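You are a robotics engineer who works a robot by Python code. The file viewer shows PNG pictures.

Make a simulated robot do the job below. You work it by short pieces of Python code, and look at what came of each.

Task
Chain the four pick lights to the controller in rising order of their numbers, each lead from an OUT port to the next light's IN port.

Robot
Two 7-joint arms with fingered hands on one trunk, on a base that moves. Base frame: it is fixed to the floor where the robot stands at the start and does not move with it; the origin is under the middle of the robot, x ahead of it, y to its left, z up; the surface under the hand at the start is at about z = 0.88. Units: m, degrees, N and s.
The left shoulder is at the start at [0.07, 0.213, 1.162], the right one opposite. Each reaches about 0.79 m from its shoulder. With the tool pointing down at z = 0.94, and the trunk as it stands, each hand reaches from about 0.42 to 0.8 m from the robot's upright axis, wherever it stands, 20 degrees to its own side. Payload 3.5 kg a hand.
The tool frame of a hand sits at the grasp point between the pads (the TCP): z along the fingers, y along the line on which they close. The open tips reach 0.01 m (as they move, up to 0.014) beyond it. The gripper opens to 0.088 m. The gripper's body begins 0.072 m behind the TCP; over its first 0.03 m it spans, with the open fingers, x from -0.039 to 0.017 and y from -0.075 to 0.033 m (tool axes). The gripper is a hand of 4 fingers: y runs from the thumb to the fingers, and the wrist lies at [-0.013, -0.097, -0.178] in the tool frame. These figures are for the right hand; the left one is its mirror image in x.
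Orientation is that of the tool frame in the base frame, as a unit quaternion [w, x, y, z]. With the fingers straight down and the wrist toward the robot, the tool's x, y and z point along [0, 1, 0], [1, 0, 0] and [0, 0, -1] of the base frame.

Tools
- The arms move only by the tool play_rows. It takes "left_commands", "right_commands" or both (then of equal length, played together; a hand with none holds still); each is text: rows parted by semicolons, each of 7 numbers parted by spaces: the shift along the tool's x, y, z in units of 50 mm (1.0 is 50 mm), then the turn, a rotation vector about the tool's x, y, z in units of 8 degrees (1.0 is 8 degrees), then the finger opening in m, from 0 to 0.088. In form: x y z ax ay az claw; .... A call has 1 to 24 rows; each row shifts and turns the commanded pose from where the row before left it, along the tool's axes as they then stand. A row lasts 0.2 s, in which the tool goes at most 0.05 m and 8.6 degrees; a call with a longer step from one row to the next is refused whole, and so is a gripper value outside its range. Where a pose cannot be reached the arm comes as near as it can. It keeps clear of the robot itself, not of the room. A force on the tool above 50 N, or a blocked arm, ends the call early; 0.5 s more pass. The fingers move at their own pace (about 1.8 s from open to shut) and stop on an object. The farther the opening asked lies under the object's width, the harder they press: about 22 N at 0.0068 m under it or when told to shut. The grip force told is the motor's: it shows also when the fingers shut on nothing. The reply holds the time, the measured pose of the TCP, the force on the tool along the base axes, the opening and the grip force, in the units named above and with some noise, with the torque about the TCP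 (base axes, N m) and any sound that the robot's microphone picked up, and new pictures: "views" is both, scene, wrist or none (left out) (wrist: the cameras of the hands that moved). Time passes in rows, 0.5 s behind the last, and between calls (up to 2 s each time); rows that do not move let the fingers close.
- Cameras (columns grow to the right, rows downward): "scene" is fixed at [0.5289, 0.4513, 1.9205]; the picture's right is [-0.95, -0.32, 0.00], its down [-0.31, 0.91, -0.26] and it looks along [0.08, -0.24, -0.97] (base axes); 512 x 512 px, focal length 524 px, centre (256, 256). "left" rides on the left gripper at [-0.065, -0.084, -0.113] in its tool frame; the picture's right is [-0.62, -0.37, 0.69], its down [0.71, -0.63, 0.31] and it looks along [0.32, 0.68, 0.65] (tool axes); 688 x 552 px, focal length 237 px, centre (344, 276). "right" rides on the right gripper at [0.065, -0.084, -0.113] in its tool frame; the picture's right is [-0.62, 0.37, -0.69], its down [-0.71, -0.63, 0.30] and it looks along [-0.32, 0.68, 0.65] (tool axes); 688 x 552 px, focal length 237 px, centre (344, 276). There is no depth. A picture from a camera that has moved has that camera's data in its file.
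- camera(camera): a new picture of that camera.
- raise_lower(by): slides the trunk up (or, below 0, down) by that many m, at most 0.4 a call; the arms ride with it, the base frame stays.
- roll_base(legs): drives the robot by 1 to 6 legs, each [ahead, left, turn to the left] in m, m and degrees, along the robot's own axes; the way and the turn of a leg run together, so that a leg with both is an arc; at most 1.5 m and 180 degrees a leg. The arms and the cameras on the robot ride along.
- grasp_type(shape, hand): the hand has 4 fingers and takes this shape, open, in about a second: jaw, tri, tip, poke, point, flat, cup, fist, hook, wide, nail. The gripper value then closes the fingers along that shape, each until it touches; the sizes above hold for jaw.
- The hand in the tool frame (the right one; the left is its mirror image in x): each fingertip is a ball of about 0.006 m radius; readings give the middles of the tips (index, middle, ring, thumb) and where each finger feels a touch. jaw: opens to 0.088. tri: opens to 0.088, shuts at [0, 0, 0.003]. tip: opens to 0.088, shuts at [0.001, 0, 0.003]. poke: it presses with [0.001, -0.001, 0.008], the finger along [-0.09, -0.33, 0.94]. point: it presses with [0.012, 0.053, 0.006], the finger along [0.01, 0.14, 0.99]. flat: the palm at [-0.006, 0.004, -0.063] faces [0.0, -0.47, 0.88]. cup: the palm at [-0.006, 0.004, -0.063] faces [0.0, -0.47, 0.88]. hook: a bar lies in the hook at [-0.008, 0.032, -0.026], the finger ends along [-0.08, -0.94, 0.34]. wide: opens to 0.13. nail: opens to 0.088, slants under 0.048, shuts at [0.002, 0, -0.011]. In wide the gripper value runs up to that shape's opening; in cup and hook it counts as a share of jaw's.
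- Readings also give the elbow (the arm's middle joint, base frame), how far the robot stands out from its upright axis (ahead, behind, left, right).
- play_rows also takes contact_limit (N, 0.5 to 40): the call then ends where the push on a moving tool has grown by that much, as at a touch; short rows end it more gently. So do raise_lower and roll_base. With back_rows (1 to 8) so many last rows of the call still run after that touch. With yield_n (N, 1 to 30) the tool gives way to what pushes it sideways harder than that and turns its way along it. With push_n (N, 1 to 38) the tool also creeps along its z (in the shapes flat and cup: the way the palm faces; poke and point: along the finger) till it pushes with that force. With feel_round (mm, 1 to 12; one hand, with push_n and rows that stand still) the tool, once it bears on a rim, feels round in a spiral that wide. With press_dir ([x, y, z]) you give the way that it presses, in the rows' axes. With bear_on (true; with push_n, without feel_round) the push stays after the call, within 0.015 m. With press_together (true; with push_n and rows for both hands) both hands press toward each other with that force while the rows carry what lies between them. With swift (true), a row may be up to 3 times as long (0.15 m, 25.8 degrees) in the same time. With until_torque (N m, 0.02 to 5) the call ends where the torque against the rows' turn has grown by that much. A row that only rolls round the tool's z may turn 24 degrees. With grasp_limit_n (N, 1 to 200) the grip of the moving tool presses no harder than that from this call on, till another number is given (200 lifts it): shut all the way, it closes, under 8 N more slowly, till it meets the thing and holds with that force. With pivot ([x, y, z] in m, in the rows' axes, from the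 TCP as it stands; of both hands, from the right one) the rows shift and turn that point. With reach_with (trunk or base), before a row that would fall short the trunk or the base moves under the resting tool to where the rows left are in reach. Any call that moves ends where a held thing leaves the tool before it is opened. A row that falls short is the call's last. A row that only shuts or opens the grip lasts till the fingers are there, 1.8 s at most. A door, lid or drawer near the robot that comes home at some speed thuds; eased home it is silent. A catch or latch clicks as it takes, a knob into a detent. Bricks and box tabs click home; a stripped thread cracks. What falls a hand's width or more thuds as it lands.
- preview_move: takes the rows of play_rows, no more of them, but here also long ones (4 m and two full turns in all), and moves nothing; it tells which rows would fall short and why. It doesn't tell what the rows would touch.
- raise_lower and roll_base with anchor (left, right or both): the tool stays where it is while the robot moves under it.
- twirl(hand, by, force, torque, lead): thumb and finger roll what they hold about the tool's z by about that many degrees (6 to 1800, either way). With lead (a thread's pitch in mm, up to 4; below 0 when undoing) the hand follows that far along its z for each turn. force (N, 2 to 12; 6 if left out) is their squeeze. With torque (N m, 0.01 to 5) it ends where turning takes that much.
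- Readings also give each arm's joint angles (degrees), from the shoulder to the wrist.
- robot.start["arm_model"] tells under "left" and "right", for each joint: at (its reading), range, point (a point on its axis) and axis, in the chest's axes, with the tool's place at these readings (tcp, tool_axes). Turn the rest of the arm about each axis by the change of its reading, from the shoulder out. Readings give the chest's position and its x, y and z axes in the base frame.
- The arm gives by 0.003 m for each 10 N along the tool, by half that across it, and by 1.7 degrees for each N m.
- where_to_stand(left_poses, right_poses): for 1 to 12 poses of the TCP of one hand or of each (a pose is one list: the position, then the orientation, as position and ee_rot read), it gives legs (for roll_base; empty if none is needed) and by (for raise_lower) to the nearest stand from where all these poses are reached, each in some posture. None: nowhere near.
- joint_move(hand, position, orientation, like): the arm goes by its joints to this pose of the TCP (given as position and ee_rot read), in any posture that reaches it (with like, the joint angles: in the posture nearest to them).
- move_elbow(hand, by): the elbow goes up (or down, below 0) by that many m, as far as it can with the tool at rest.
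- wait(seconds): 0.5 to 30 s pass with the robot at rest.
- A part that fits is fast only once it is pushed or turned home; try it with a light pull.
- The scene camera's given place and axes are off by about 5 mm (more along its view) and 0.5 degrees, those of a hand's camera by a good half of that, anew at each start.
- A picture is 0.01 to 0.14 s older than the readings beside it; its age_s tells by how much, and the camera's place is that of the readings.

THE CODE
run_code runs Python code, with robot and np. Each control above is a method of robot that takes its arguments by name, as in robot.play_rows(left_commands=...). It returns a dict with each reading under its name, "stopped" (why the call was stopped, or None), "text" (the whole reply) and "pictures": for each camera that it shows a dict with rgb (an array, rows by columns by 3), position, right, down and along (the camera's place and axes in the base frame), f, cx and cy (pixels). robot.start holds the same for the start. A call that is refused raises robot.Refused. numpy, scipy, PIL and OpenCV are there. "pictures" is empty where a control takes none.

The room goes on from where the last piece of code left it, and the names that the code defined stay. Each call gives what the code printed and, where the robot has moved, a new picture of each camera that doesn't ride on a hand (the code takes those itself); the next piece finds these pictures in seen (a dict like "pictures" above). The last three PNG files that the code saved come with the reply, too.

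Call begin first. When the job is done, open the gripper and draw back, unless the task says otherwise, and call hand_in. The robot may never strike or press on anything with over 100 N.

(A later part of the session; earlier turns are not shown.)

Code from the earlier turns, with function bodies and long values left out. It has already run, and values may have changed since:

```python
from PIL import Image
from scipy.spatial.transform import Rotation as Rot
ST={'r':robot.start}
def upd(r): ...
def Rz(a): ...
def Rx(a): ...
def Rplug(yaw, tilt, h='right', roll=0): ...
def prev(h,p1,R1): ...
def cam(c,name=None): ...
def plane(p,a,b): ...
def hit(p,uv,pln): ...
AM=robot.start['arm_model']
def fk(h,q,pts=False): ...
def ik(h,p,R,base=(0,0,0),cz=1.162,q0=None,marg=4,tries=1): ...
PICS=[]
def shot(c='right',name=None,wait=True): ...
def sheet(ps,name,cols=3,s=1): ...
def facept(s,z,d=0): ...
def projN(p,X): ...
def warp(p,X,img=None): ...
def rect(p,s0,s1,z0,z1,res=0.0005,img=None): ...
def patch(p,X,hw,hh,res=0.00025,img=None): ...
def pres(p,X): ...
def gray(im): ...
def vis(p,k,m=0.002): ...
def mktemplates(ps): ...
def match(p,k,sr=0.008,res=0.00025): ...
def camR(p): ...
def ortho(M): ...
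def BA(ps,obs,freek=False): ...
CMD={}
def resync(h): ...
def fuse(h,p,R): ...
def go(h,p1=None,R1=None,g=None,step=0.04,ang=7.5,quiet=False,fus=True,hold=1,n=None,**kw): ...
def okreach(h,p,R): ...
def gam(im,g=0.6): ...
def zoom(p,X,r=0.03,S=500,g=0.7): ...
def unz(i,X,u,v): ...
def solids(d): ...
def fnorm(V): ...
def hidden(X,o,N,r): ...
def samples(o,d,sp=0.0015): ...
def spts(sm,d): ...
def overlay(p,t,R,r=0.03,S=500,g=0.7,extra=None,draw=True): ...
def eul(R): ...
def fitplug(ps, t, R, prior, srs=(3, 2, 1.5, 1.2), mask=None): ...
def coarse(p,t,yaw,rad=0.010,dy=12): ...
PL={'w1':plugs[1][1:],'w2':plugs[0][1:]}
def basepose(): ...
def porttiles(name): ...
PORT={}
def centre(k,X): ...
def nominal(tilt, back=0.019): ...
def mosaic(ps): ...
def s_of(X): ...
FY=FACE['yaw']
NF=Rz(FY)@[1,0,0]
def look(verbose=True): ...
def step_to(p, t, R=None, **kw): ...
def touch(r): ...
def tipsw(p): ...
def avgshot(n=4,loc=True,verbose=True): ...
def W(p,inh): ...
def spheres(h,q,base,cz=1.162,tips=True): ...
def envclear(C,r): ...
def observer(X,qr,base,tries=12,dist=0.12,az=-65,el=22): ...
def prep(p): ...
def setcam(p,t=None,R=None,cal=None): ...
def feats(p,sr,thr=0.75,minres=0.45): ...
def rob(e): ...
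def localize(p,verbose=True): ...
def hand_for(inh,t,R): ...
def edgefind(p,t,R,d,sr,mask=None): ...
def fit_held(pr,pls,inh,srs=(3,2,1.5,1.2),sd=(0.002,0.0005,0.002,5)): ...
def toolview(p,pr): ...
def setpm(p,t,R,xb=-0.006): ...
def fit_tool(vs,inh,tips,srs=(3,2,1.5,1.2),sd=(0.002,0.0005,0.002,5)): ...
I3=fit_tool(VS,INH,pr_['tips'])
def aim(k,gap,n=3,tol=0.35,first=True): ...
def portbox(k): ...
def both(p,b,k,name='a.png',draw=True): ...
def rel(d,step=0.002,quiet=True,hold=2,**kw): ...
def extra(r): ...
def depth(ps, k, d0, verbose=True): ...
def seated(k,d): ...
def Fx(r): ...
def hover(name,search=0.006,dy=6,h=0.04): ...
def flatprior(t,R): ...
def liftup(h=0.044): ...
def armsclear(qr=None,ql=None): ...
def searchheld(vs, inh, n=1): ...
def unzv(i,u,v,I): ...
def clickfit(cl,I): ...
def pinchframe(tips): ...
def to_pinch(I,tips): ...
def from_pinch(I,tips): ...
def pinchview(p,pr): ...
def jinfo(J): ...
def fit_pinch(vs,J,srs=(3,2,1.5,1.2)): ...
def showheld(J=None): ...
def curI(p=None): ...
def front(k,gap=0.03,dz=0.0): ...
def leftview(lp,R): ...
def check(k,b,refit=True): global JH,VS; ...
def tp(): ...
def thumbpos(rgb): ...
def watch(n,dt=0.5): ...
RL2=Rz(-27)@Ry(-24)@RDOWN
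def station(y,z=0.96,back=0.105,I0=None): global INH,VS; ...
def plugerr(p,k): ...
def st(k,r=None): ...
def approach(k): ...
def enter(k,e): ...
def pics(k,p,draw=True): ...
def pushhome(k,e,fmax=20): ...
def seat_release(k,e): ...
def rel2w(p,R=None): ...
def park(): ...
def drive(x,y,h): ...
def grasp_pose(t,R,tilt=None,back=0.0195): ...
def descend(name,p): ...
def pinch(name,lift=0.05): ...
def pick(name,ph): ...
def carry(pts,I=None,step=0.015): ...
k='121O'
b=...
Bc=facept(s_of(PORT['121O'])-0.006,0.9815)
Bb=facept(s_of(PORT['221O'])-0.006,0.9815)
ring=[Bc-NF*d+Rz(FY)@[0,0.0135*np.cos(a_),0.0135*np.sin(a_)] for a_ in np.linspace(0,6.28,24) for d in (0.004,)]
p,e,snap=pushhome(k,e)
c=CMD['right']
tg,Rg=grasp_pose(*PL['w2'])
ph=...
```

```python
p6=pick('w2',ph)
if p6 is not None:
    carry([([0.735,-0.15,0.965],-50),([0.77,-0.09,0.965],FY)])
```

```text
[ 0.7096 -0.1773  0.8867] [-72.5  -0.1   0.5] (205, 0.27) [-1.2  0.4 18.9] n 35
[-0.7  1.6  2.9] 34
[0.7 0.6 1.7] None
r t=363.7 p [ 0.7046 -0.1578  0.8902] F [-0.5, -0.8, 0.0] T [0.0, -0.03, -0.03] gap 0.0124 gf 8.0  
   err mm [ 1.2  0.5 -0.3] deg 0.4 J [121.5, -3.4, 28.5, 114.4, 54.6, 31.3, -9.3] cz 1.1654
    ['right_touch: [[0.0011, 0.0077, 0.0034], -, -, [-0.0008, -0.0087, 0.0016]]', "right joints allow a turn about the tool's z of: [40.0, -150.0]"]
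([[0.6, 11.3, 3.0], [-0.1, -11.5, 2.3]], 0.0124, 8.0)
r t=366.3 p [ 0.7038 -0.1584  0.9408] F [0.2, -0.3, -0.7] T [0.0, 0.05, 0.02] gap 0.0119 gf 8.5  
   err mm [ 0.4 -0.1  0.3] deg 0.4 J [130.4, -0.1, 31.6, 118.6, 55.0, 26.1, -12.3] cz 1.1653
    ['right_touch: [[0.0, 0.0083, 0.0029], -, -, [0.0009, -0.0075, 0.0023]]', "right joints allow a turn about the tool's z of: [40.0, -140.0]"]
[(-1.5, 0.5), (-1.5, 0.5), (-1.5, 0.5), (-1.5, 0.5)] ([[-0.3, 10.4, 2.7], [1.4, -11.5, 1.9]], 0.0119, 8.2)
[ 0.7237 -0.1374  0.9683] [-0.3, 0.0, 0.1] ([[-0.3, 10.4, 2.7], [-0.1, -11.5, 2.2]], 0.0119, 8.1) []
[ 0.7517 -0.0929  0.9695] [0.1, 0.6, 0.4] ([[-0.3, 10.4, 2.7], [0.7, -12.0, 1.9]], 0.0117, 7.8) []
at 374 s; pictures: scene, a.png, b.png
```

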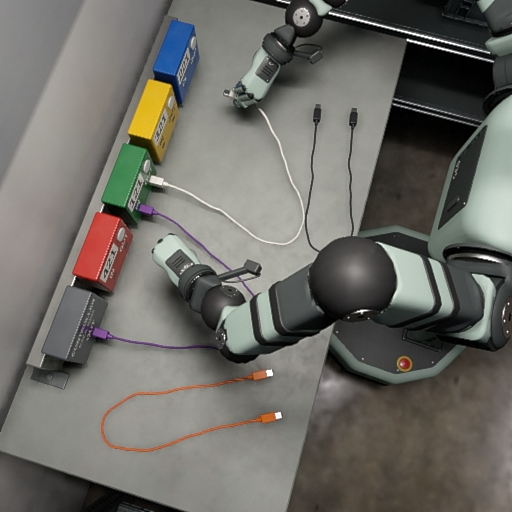

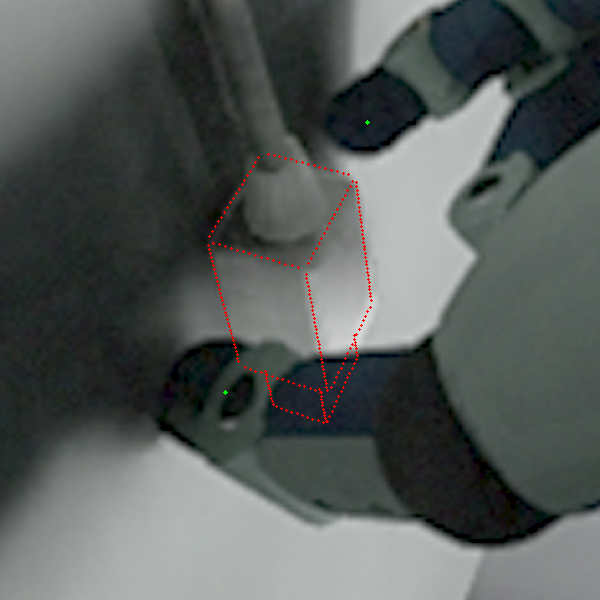

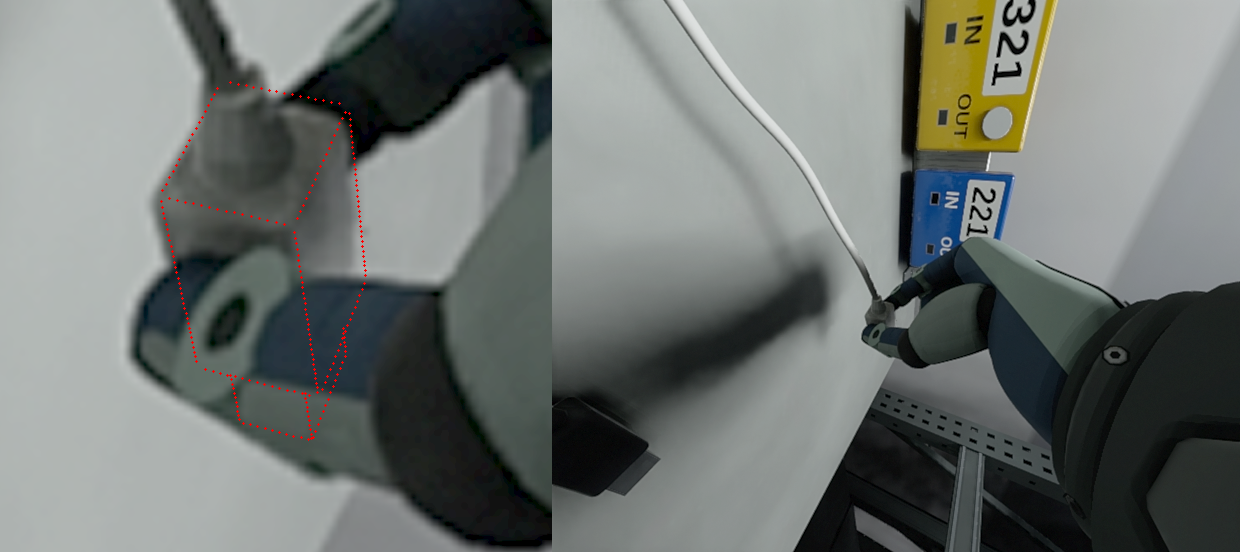

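```python
print(ST['r']['stands out'],ST['r']['right_elbow'])
S=facept(-0.075,0.96,-0.105);m=0
for pos,R in [(S+[0.0,0.012,0.005],Rz(FY+32)),(S+[0.005,0.0,-0.012],Rz(FY+15)@Rx(-15))]:
    e,q=ik('right',*hand_for(I3,pos,R),basepose());C,r_,_,_=spheres('right',q,basepose());print(e,q,(C[:,1]-r_).min());m=min(m,(C[:,1]-r_).min())
if m>-0.47:
    pos=np.array([0.76,0.10,1.02])
    if okreach('left',pos,RL2): go('left',pos,RL2,step=0.025,quiet=True)
    station(-0.075,I0=I3);print(ST['r']['stands out'],ST['r']['right_elbow'])
```

```text
[0.579, 0.265, 0.423, 0.426] [0.4744, -0.3285, 1.3089]
0.0 [ 117.   27.   24.   80.  -28.  -45. -129.] -0.3813822604209244
0.0 [ 128.   19.   18.   98.  -14.  -16. -127.] -0.3454573323994623
  arms clear 0.085 env [0.0263 0.087  0.1312 0.5203 0.5359]
  loc l n 45 d [ 1.05 -2.67  0.17 -0.38 -0.21 -0.55] med px 0.05 sd [0.05 0.09 0.08]
[((-1.5, 1.25), 23, 45), ((-1.5, 1.5), 20, 45), ((-1.0, 1.25), 23, 45)] (-1.0, 1.25) ([[-0.3, 10.4, 2.7], [-0.1, -12.3, 2.2]], 0.0115, 7.9)
  search [ 0.2 -1.4 -0.3 -3.1 -3.4  1.8]
  held: pinch in plug [-17.6  -0.8   0.6] tip vs nominal [-1.58 -0.56  1.27] ypr vs nominal [-0.6 -2.6 -5.8] (244, 0.23)
[0.638, 0.265, 0.273, 0.416] [0.4837, -0.3167, 1.3074]
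at 388 s; pictures: scene, a.png
```

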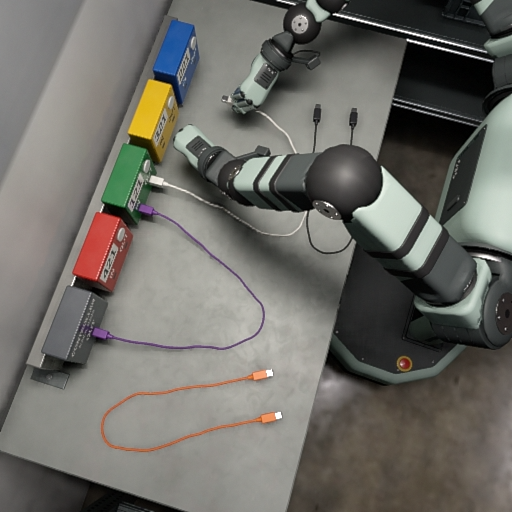

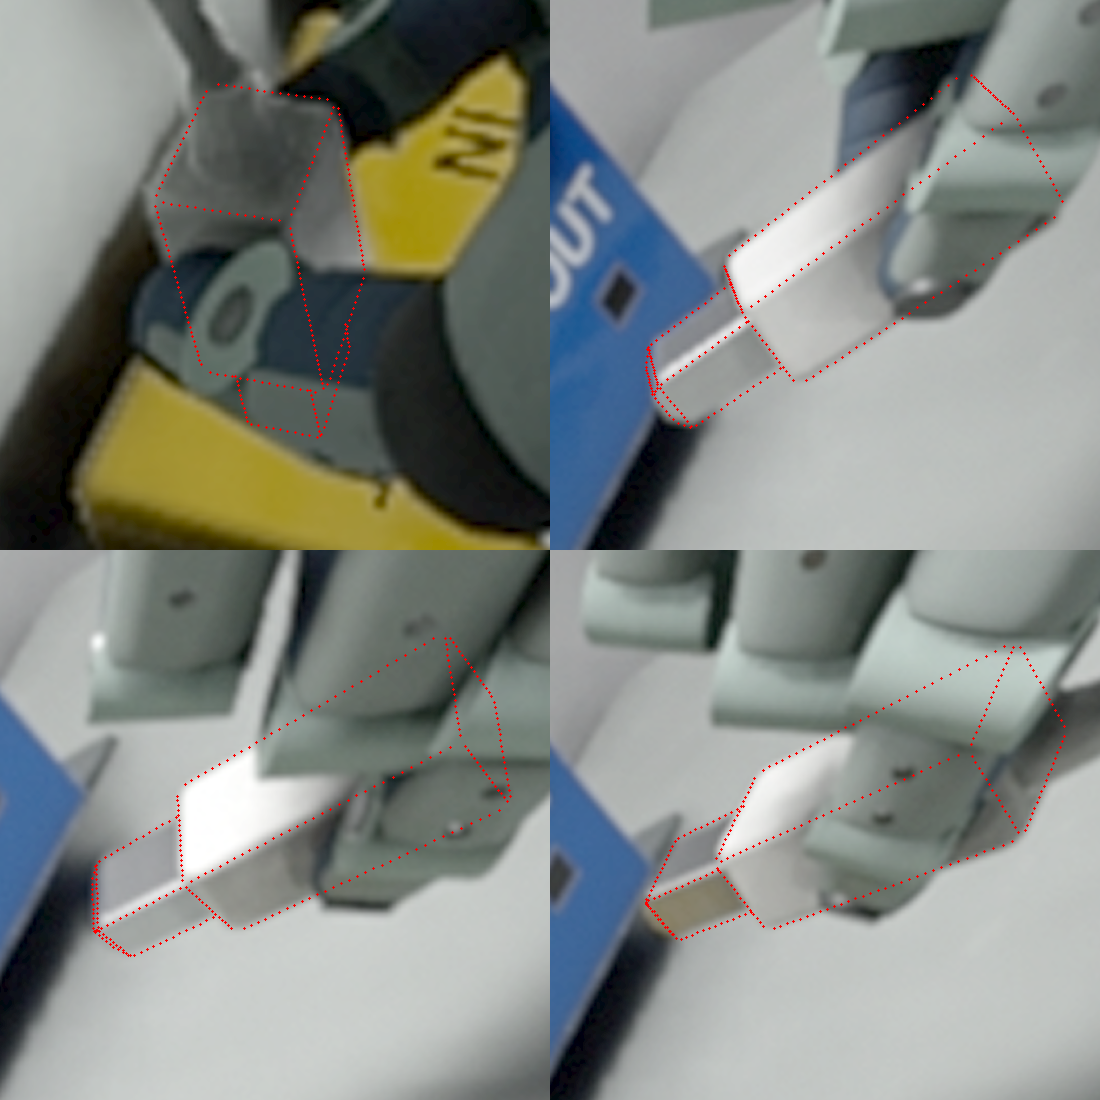

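```python
def go_in(k):
    global p,e,snap
    p,e=approach(k);snap=False
    b=localize(shot('left'),False);both(p,b,k,'b.png')
    if max(abs(e[1:]))>=0.8: print('not aligned');return
    p,e=enter(k,e)
    if e[0]<1.2 or -Fx(ST['r'])>3: print('did not enter freely');pics(k,p,False);return
    p,e,snap=pushhome(k,e);print('snap',snap)
    if snap: seat_release(k,e)
    else: pics(k,p)
k='221I';go_in(k)
```

```text
tip [-19.63   1.85   0.56] [ 0.3 -0.2 -0. ] n 12 F [ 0.   0.5 -0.1] thumb (-1.25, 1.75) gf 8.2 []
  tip [-8.01 -0.05 -0.57] [ 0.1  0.3 -0. ] n 10 F [0.3 0.1 0.1] thumb (-1.25, 1.75) gf 8.8 []
  tip [-5.07 -1.02 -0.13] [ 0.   0.2 -0.1] n 10 F [ 0.5 -0.2  0.3] thumb (-1.25, 1.75) gf 7.5 []
  tip [-4.33 -0.72 -0.15] [ 0.1  0.3 -0. ] n 10 F [ 0.4 -0.1  0.2] thumb (-1.25, 1.75) gf 7.8 []
  tip [-3.18 -0.46 -0.25] [ 0.1  0.2 -0. ] n 10 F [-0.2 -0.2  0.7] thumb (-1.25, 1.75) gf 8.1 []
  tip [1.49 0.86 0.47] [ 0.1  0.2 -0. ] n 10 F [ 0.2 -0.2 -0.3] thumb (-1.75, 1.0) gf 7.8 []
  tip [ 3.27 -0.08  0.3 ] [0.2 0.2 0. ] n 10 F [-2.5  1.7  0.3] thumb (-2.0, 0.25) gf 7.8 []
  tip [ 4.28 -0.09 -0.22] [ 0.2  0.5 -0.1] n 10 F [-6.5 -0.6  1.2] thumb (-0.5, -2.5) gf 21.8 []
  tip [ 5.72  0.41 -0.61] [ 0.4  0.6 -0.1] n 10 F [-14.8   1.2   0.1] thumb (-1.25, -3.5) gf 22.1 []
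  tip [11.11  0.07  0.18] [ 0.5  0.6 -0.2] n 8 F [-13.2   1.7   0.6] thumb (-1.0, -4.5) gf 22.1 []
  RESYNC None
  tip [11.96 -0.   -0.03] [ 0.6  0.7 -0.1] n 8 F [-16.8   2.1   1.9] thumb (-1.0, -5.0) gf 22.0 []
  tip [13.93  0.03 -0.1 ] [ 0.6  1.  -0.1] n 8 F [-21.8   1.5   2.6] thumb (-2.0, -5.75) gf 21.8 []
snap False
at 406 s; pictures: scene, b.png, a.png
```

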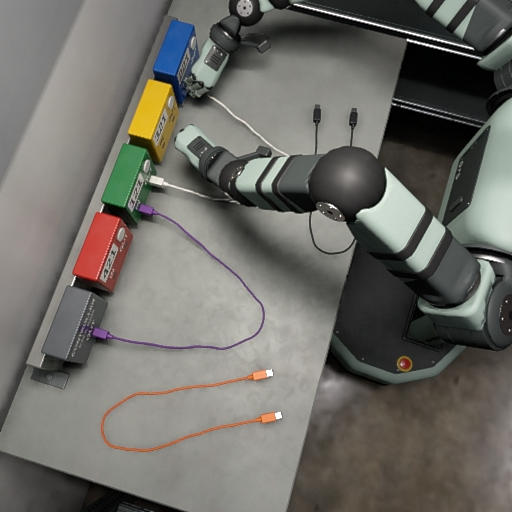

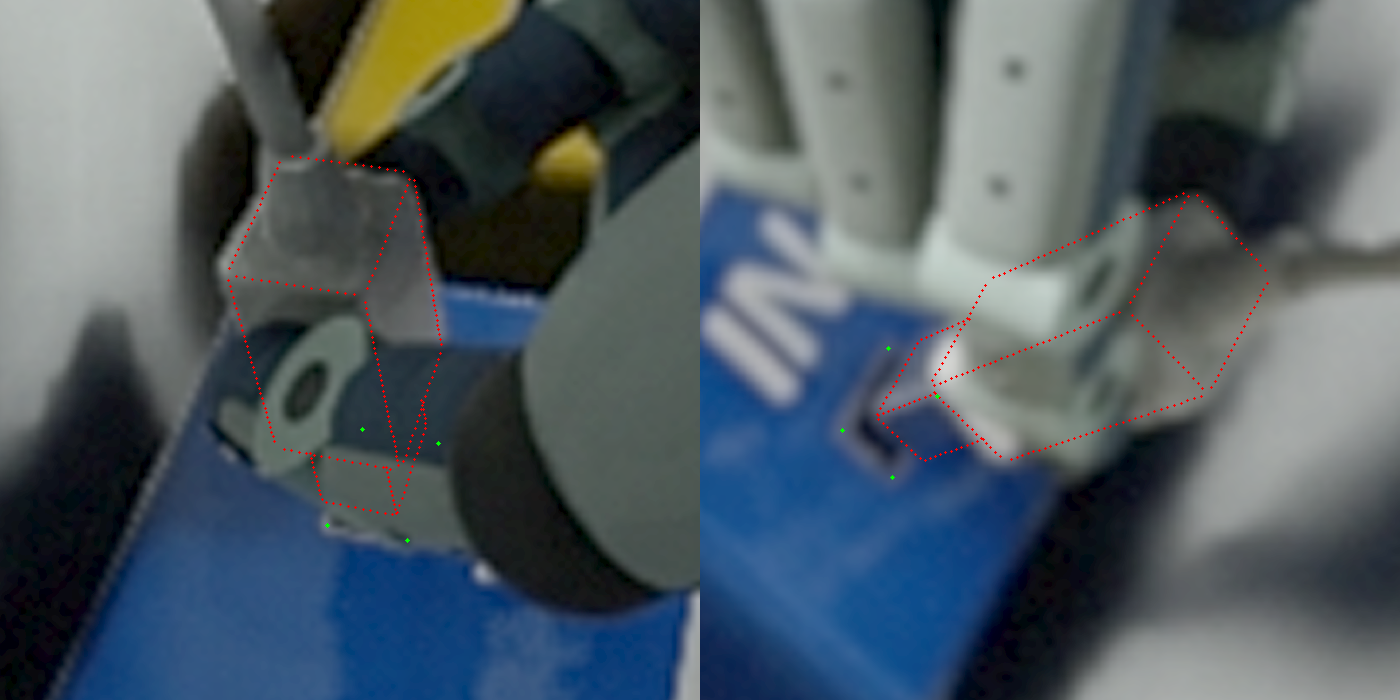

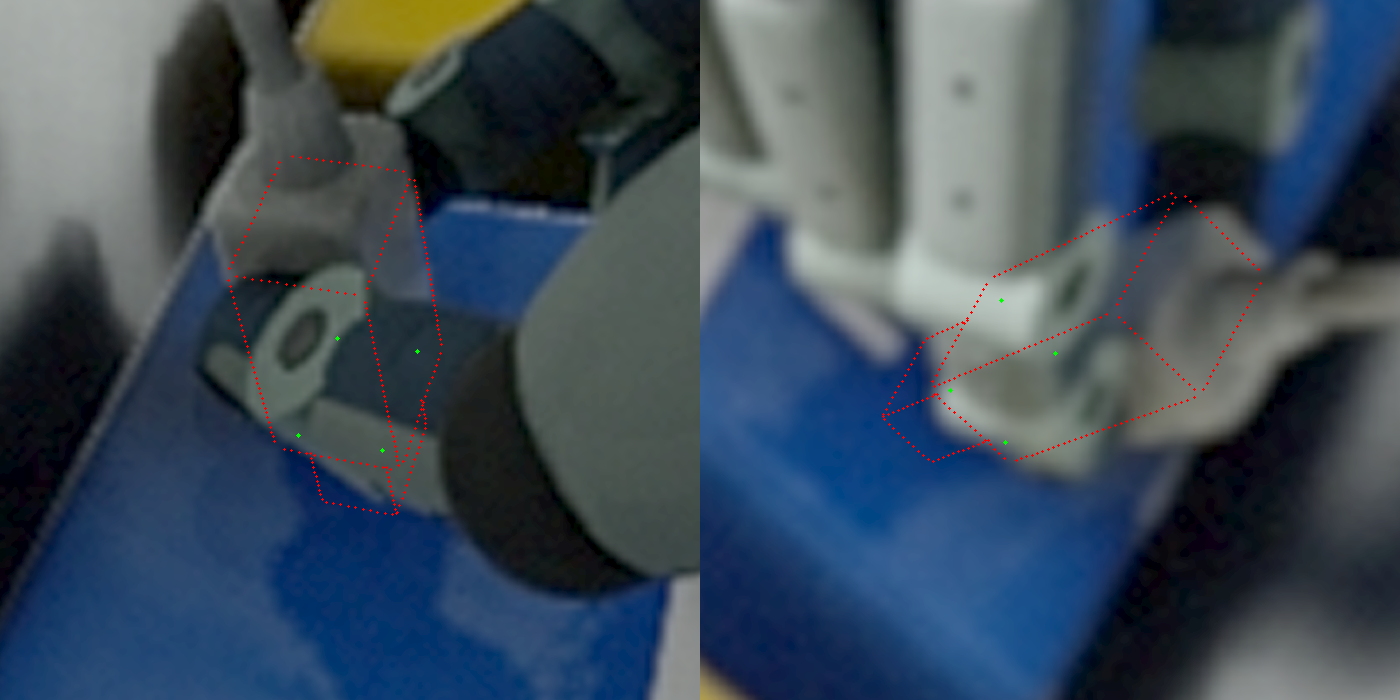

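```python
def relax(k,fx=-4):
    r=ST['r']
    for i in range(6):
        r=upd(robot.wait(seconds=0.6));F=Rz(FY).T@r['right_ft_force'];print('   F',np.round(F,1),'T',r['right_ft_torque'])
        if F[0]>fx-1.5 and max(abs(F[1:]))<0.9: break
        dx=min(0,max(-4,(F[0]-fx)*0.4))
        r=rel([dx,np.clip(F[1]*0.4-0.12*dx,-1.5,1.5),np.clip(F[2]*0.4,-1,1)],step=0.0015,hold=1)
def portfit(k,d):
    p=avgshot(3,verbose=False);b=localize(shot('left'),False)
    M_=np.full((552,688),255,np.uint8);M_[322:]=0;p['pm']=M_
    pr=lambda t,R:np.r_[(Rz(FY).T@(t+R@[0.006,0,0]-PORT[k]))[1:]/0.0004,Rot.from_matrix(Rz(FY).T@R).as_rotvec(degrees=True)/2.5]
    Image.fromarray(np.vstack([np.hstack([overlay(q,*seated(k,d),r=0.035,S=600,g=0.55,draw=dd) for q in (p,b)]) for dd in (0,1)])).save('a.png')
relax(k);p,e=st(k);portfit(k,10)
```

```text
F [-20.2   1.2   2.8] T [-0.12, 0.05, 0.08]
   F [-12.3  -0.1   0.2] T [-0.07, 0.03, 0.08]
   F [-6.6  1.5  0.1] T [-0.02, 0.01, 0.06]
   F [-4.2  1.7 -1.3] T [-0.05, -0.01, 0.07]
   F [-4.7 -1.3  0.5] T [-0.05, 0.01, 0.05]
   F [-4.   1.1 -0.4] T [-0.05, -0.04, 0.05]
  tip [15.06 -0.1   1.04] [ 0.1  0.3 -0.1] n 8 F [-2.7 -0.4 -0.1] thumb (-1.25, -5.25) gf 21.5 []
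at 413 s; pictures: scene, a.png
```

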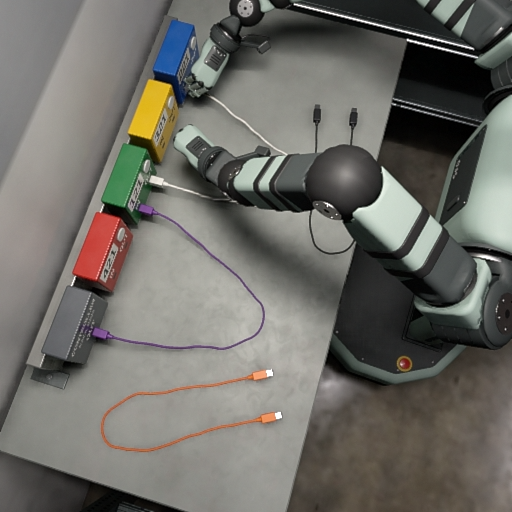

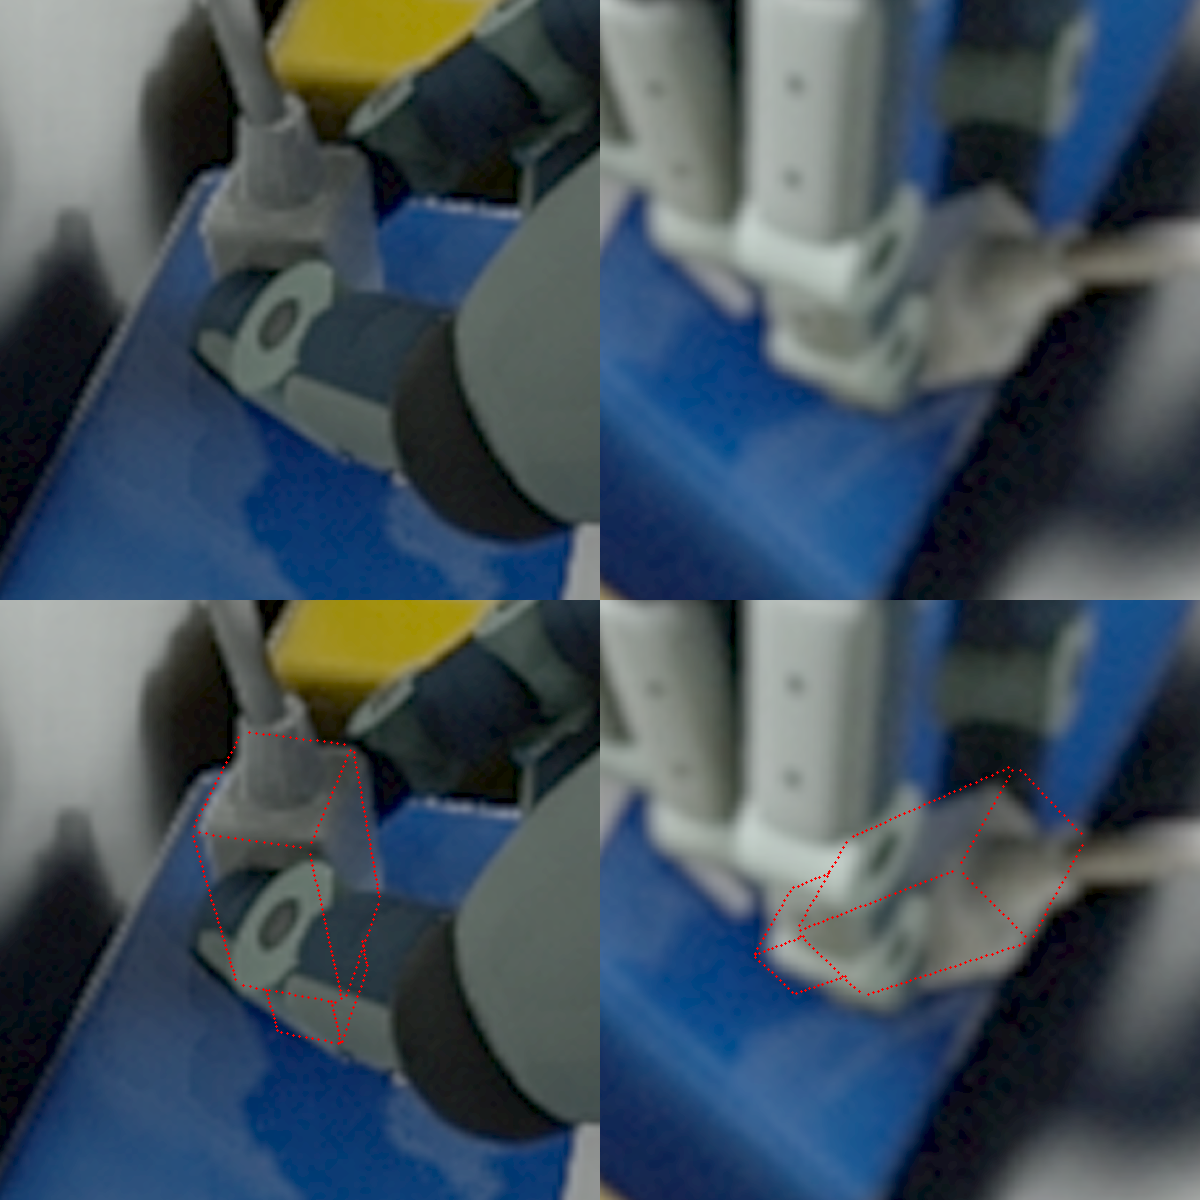

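```python
HEARD=[]
def upd(r):
    if 'right_position' in r: ST['r']=r
    for l in r['text'].split('\n'):
        if 'heard' in l: HEARD.append((r.get('clock'),l));print('   >>',l,r.get('clock'))
    return r
for i in range(3):
    r=rel([3.5,-0.6,-0.2],step=0.001,contact_limit=10,hold=2);p,e=st(k,r)
    if -Fx(r)>15: break
relax(k,-1.5);p,e=st(k)
def release(k):
    r=go('right',g=0.034,fus=False,hold=2,quiet=True,grasp_limit_n=200)
    r=rel([-14,0,28],step=0.006,contact_limit=5)
    r=rel([-2,-6,8],step=0.006,contact_limit=5)
    p=look(False);b=localize(shot('left'),False)
    pr=lambda t,R:np.r_[(Rz(FY).T@(t-PORT[k]))[1:]/0.0004,Rot.from_matrix(Rz(FY).T@R).as_rotvec(degrees=True)/2]
    t,R,q=fitplug([p,b],*seated(k,13),pr,srs=(2,1.5,1.2),mask=np.full((552,688),255,np.uint8));print('seated: front rel face',np.round(Rz(FY).T@(t-PORT[k])*1e3,2),eul(Rz(FY).T@R),q)
    Image.fromarray(np.vstack([np.hstack([overlay(q,*seated(k,13.2),r=0.035,S=500,g=0.55,draw=d) for q in (p,b)]) for d in (0,1)])).save('a.png')
release(k)
```

```text
tip [15.81 -0.1   0.79] [ 0.2  0.4 -0.1] n 8 F [-7.8 -0.3 -0.6] thumb (-1.5, -5.5) gf 22.3 []
  tip [17.23 -0.09  0.71] [ 0.5  0.6 -0. ] n 8 F [-14.1   0.5   1.6] thumb (-2.0, -6.5) gf 21.6 []
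  tip [18.05 -0.37  1.03] [ 0.6  0.7 -0. ] n 8 F [-19.2   0.8   1.6] thumb (-2.25, -6.75) gf 22.3 []
   F [-18.3   0.    2. ] T [-0.02, 0.06, 0.1]
   F [-12.8   1.3   0.8] T [-0.04, 0.08, 0.07]
   F [-3.8  0.1  0. ] T [-0.04, 0.0, 0.07]
   F [-2.3 -0.4 -2.7] T [-0.03, 0.0, 0.05]
   F [-1.8  1.   1.5] T [-0.02, 0.03, 0.06]
   F [-1.7 -2.6 -1.9] T [-0.06, 0.04, 0.02]
  tip [15.32 -0.01  1.57] [ 0.1  0.1 -0.1] n 8 F [ 1.3 -0.5 -0.8] thumb (-1.25, -5.25) gf 22.2 []
seated: front rel face [-0.51  0.69  0.56] [-1.  -0.1 -0.8] (216, 0.28)
at 430 s; pictures: scene, a.png
```

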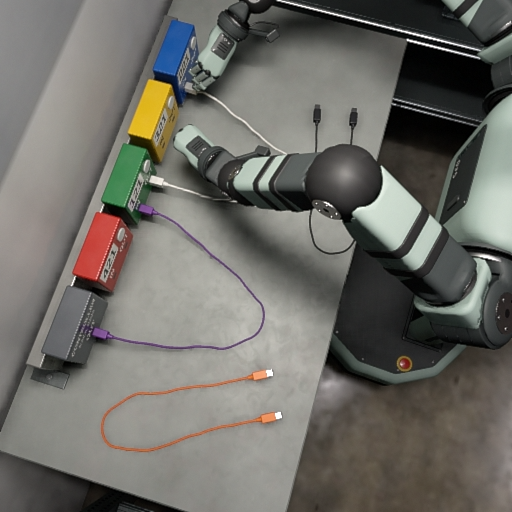

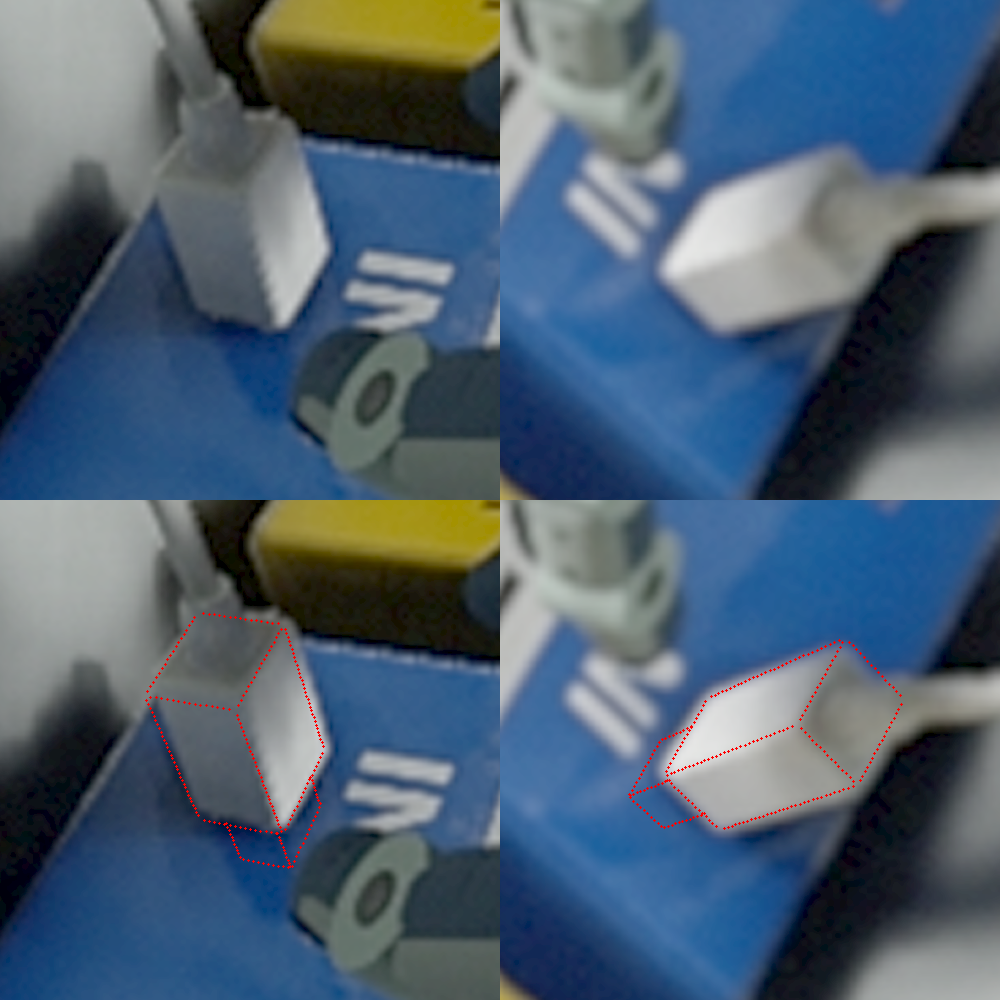

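```python
park()
c=CMD['right'];go('right',c[0]+[-0.04,0,0.05],quiet=True,step=0.02)
pos,R=rel2w([0.54,-0.13,1.04],Rplug(-25,35))
if okreach('right',pos,R): go('right',pos,R,quiet=True)
p=look();ims=[]
for k in ('k1','k2'):
    print(k,projN(p,PL[k][0]))
def margin(h,q):
    rg=np.array(AM[h]['range']);return np.minimum(q-rg[:,0],rg[:,1]-q).min()
for b in ((0.12,0.03,0),(0.08,0.03,0),(0.08,0.07,0),(0.05,0.03,0)):
    print(b)
    for k in ('k1','k2'):
        tg,Rg=grasp_pose(*PL[k]);o=[ik('right',tg+[0,0,h],Rg,b) for h in (0,0.1)];print(' ',k,o,[margin('right',x[1]) for x in o])
Image.fromarray(gam(p['rgb'],0.7)).save('a.png')
```

```text
RESYNC None
  loc r n 47 d [-0.17  0.31 -0.06 -1.16 -0.08  2.66] med px 0.04 sd [0.24 0.16 0.22]
k1 [-294.6233  258.3585]
k2 [-30775.9754  -2721.7135]
(0.12, 0.03, 0)
  k1 [(np.float64(0.0), array([126., -17.,  26., 122.,  55.,  26.,   9.])), (np.float64(0.0), array([148., -13.,  29., 128.,  45.,  14.,   0.]))] [np.float64(6.0), np.float64(10.0)]
  k2 [(np.float64(0.0), array([122., -19.,  33., 139.,  73.,  31.,  33.])), (np.float64(19.3), array([136.,   3.,  53., 140.,  80.,  13.,  10.]))] [np.float64(4.0), np.float64(4.0)]
(0.08, 0.03, 0)
  k1 [(np.float64(0.0), array([124., -13.,  24., 113.,  51.,  25.,  -1.])), (np.float64(0.0), array([144., -10.,  27., 119.,  45.,  13.,  -8.]))] [np.float64(10.0), np.float64(13.0)]
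  k2 [(np.float64(0.0), array([126., -19.,  26., 131.,  58.,  30.,  19.])), (np.float64(0.0), array([153., -16.,  28., 138.,  42.,  18.,   7.]))] [np.float64(4.0), np.float64(6.0)]
(0.08, 0.07, 0)
  k1 [(np.float64(0.0), array([123.,  -4.,  23., 116.,  51.,  31.,  -7.])), (np.float64(0.0), array([145.,  -7.,  20., 122.,  40.,  17., -12.]))] [np.float64(19.0), np.float64(16.0)]
  k2 [(np.float64(0.0), array([126., -16.,  18., 134.,  53.,  37.,  16.])), (np.float64(1.0), array([134.,  17.,  47., 140.,  80.,  25.,  -2.]))] [np.float64(7.0), np.float64(4.0)]
(0.05, 0.03, 0)
  k1 [(np.float64(0.0), array([120.,  -8.,  27., 106.,  52.,  24., -11.])), (np.float64(0.0), array([141., -11.,  24., 112.,  42.,  11., -13.]))] [np.float64(15.0), np.float64(12.0)]
  k2 [(np.float64(0.0), array([126., -16.,  24., 125.,  54.,  29.,  10.])), (np.float64(0.0), array([150., -13.,  26., 132.,  43.,  17.,   0.]))] [np.float64(7.0), np.float64(10.0)]
at 437 s; pictures: scene, a.png
```

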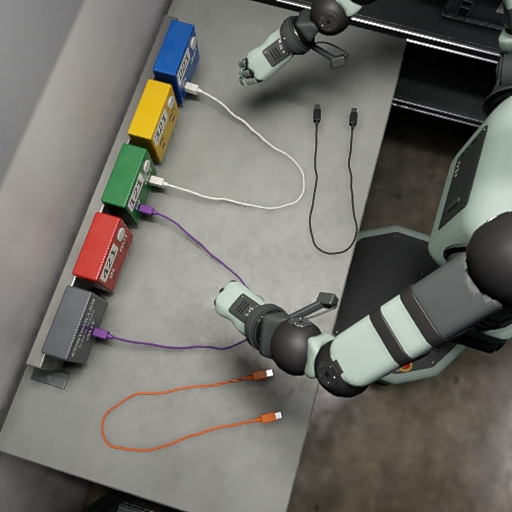

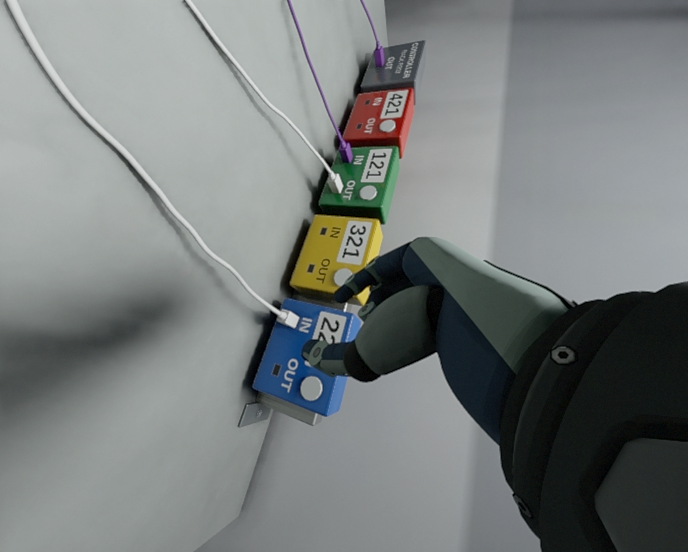

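```python
drive(0.08,0.06,0)
tg,Rg=grasp_pose(*PL['k1'])
if okreach('right',tg+[0,0,0.10],Rg):
    go('right',tg+[0,0,0.10],Rg,step=0.025,ang=6)
    ph=hover('k1',0.012,12)
```

```text
None [0.0836, 0.0632, -0.2] [0.566, 0.265, 0.42, 0.385] [0.3193, -0.2556, 1.3884] []
r t=443.2 p [ 0.5911 -0.143   0.9907] F [0.3, -0.1, -0.2] T [0.02, -0.02, 0.03] gap 0.0357 gf 0.0  
   err mm [ 0.3 -1.6  1.8] deg 0.2 J [143.0, -3.2, 25.4, 122.6, 46.0, 18.2, -12.3] cz 1.1658
    ["right joints allow a turn about the tool's z of: [30.0, -140.0]"]
  loc r n 43 d [-0.15  0.04 -0.76 -0.62  0.75  0.06] med px 0.04 sd [0.24 0.33 0.33]
[ 0.5962 -0.165   0.8866] [-74.    0.2  -0.1] (90, 0.3) moved [ 0.2 -3.  -0.1]
at 445 s; pictures: scene, a.png
```

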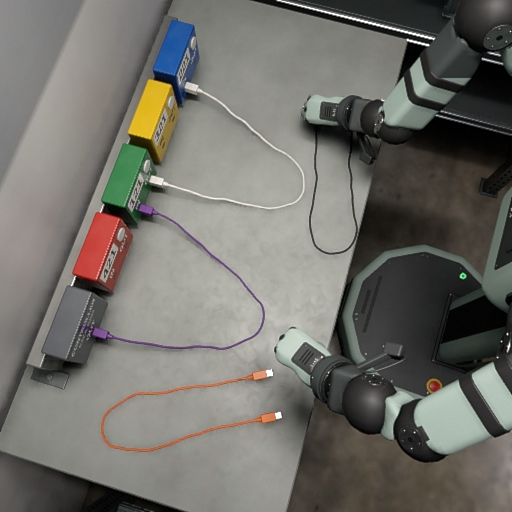

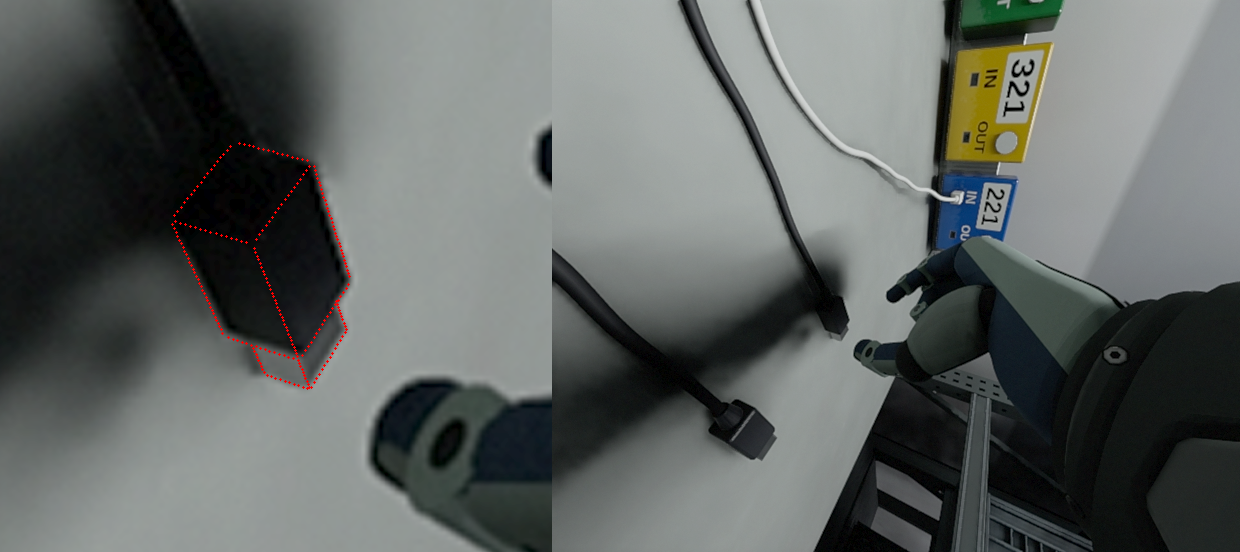

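```python
p6=pick('k1',ph)
if p6 is not None:
    if carry([([0.61,-0.14,0.975],-55),([0.655,-0.07,0.985],-5)]):
        drive(0.195,0.025,0);print(tp(),ST['r']['right_position'])
```

```text
[ 0.5966 -0.1653  0.8866] [-73.9   0.2  -0.2] (160, 0.3) [ 0.3  0.7 17.6] n 43
[ 0.4 -0.9  6.1] 44
  RESYNC stopped in row 7 (right hand): the force on the tool changed by as much as was asked; the commanded pose now lies on the row's line, as far along as the tool got
r t=449.5 p [ 0.5938 -0.149   0.8898] F [0.2, -0.4, 1.4] T [-0.02, 0.01, 0.0] gap 0.0359 gf 0.1 STOP: stopped in row 7 (right hand): the force on the tool changed by as much as was asked; the commanded pose now lies on the row's line, as far along as the tool got
   err mm [ 2.9 -3.   1. ] deg 0.5 J [124.0, -8.2, 20.1, 116.9, 47.8, 31.3, -5.1] cz 1.1661
[ 1.6 -1.6  0.9] [[0.004, 0.0257, 0.0099], None, None, [0.0028, -0.0275, 0.0102]]
[ 1.8 -1.3  1.6]
r t=452.9 p [ 0.5933 -0.1472  0.8909] F [-0.6, 0.3, 0.7] T [0.0, -0.03, -0.02] gap 0.0165 gf 7.8  
   err mm [-0.5  1.8  0.3] deg 0.1 J [124.2, -8.0, 20.1, 117.0, 47.6, 31.2, -5.4] cz 1.1661
    ['right_touch: [[0.0009, 0.0092, 0.0031], -, -, [0.0003, -0.0068, 0.0021]]', "right joints allow a turn about the tool's z of: [50.0, -150.0]"]
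([[1.9, 12.3, 2.9], [-0.6, -10.6, 2.0]], 0.0165, 7.8)
r t=455.4 p [ 0.5927 -0.1474  0.9412] F [-0.5, 0.0, 0.0] T [0.02, -0.02, 0.01] gap 0.0165 gf 8.4  
   err mm [-1.1  1.6  0.6] deg 0.3 J [133.9, -5.5, 22.1, 121.2, 46.1, 26.3, -9.1] cz 1.1661
    ['right_touch: [[0.0013, 0.0093, 0.0029], -, -, [0.0, -0.0068, 0.0019]]', "right joints allow a turn about the tool's z of: [30.0, -150.0]"]
[(-0.75, -0.25), (-0.75, -1.0), (-0.25, -0.75), (-0.25, -0.5)] ([[1.0, 12.8, 3.3], [0.8, -11.3, 1.8]], 0.0155, 7.9)
[ 0.5968 -0.1251  0.9773] [0.1, 0.5, -0.1] ([[1.0, 12.8, 3.3], [0.8, -11.3, 1.8]], 0.0155, 7.9) []
[ 0.6344 -0.0712  0.9862] [0.3, -0.4, 0.0] ([[1.0, 12.8, 3.3], [1.5, -10.9, 2.1]], 0.0158, 7.9) []
None [0.1985, 0.0272, -0.6] [0.565, 0.265, 0.419, 0.408] [0.4686, -0.3138, 1.3431] []
([[1.1, 13.8, 3.0], [-0.1, -10.0, 1.9]], 0.0158, 7.8) [0.7488, -0.1081, 0.9865]
at 467 s; pictures: scene, a.png, b.png
```

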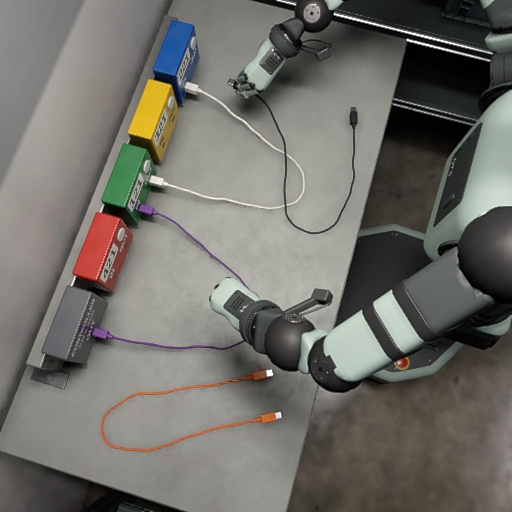

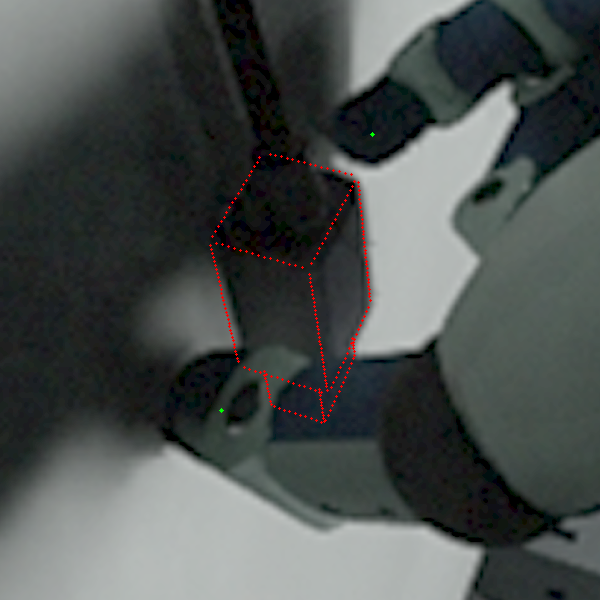

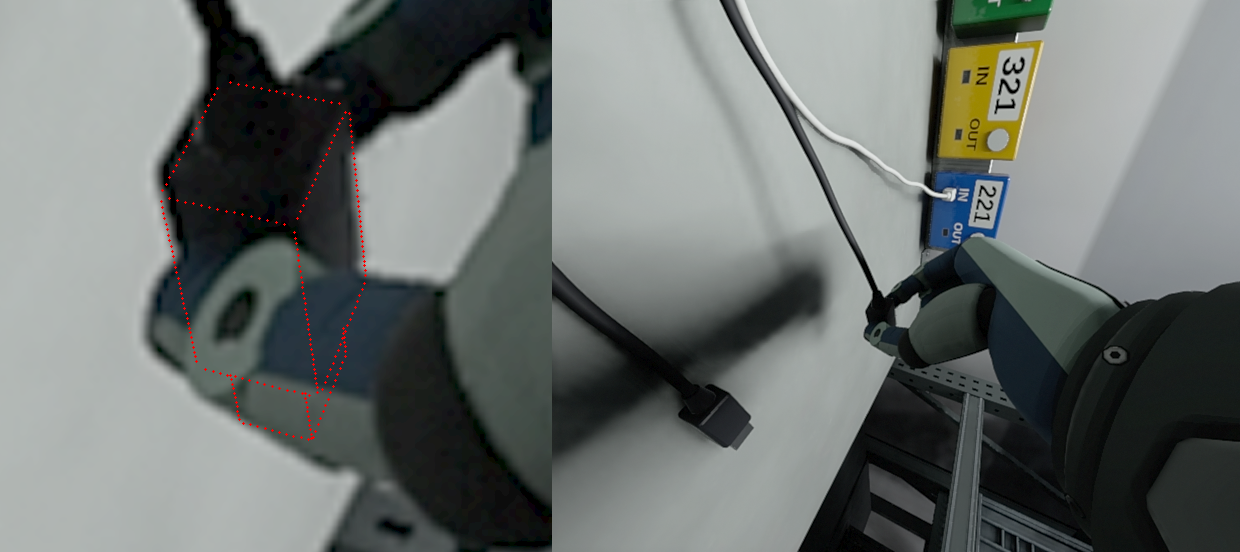

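```python
pos=np.array([0.76,0.10,1.02])
if okreach('left',pos,RL2): go('left',pos,RL2,step=0.025,quiet=True)
station(-0.085,z=0.965,I0=I3);print(ST['r']['stands out'],ST['r']['right_elbow'])
```

```text
arms clear 0.078 env [0.0241 0.0967 0.1283 0.5161 0.5226]
  loc l n 48 d [-0.1  -1.65  0.26 -1.03  0.16 -0.57] med px 0.05 sd [0.04 0.1  0.08]
[((0.0, -0.25), 23, 48), ((-0.25, 0.0), 22, 48), ((0.0, -0.25), 25, 48)] (0.0, -0.25) ([[1.1, 13.8, 3.0], [-1.0, -9.9, 2.8]], 0.0159, 8.1)
  search [-2.8  1.3 -0.2 -1.6 -4.1  1.3]
  held: pinch in plug [-14.4   0.1   0.2] tip vs nominal [-4.72  1.29  1.33] ypr vs nominal [-1.2 -3.1 -6.6] (228, 0.28)
[0.629, 0.265, 0.274, 0.397] [0.4891, -0.3052, 1.3241]
at 482 s; pictures: scene, a.png
```

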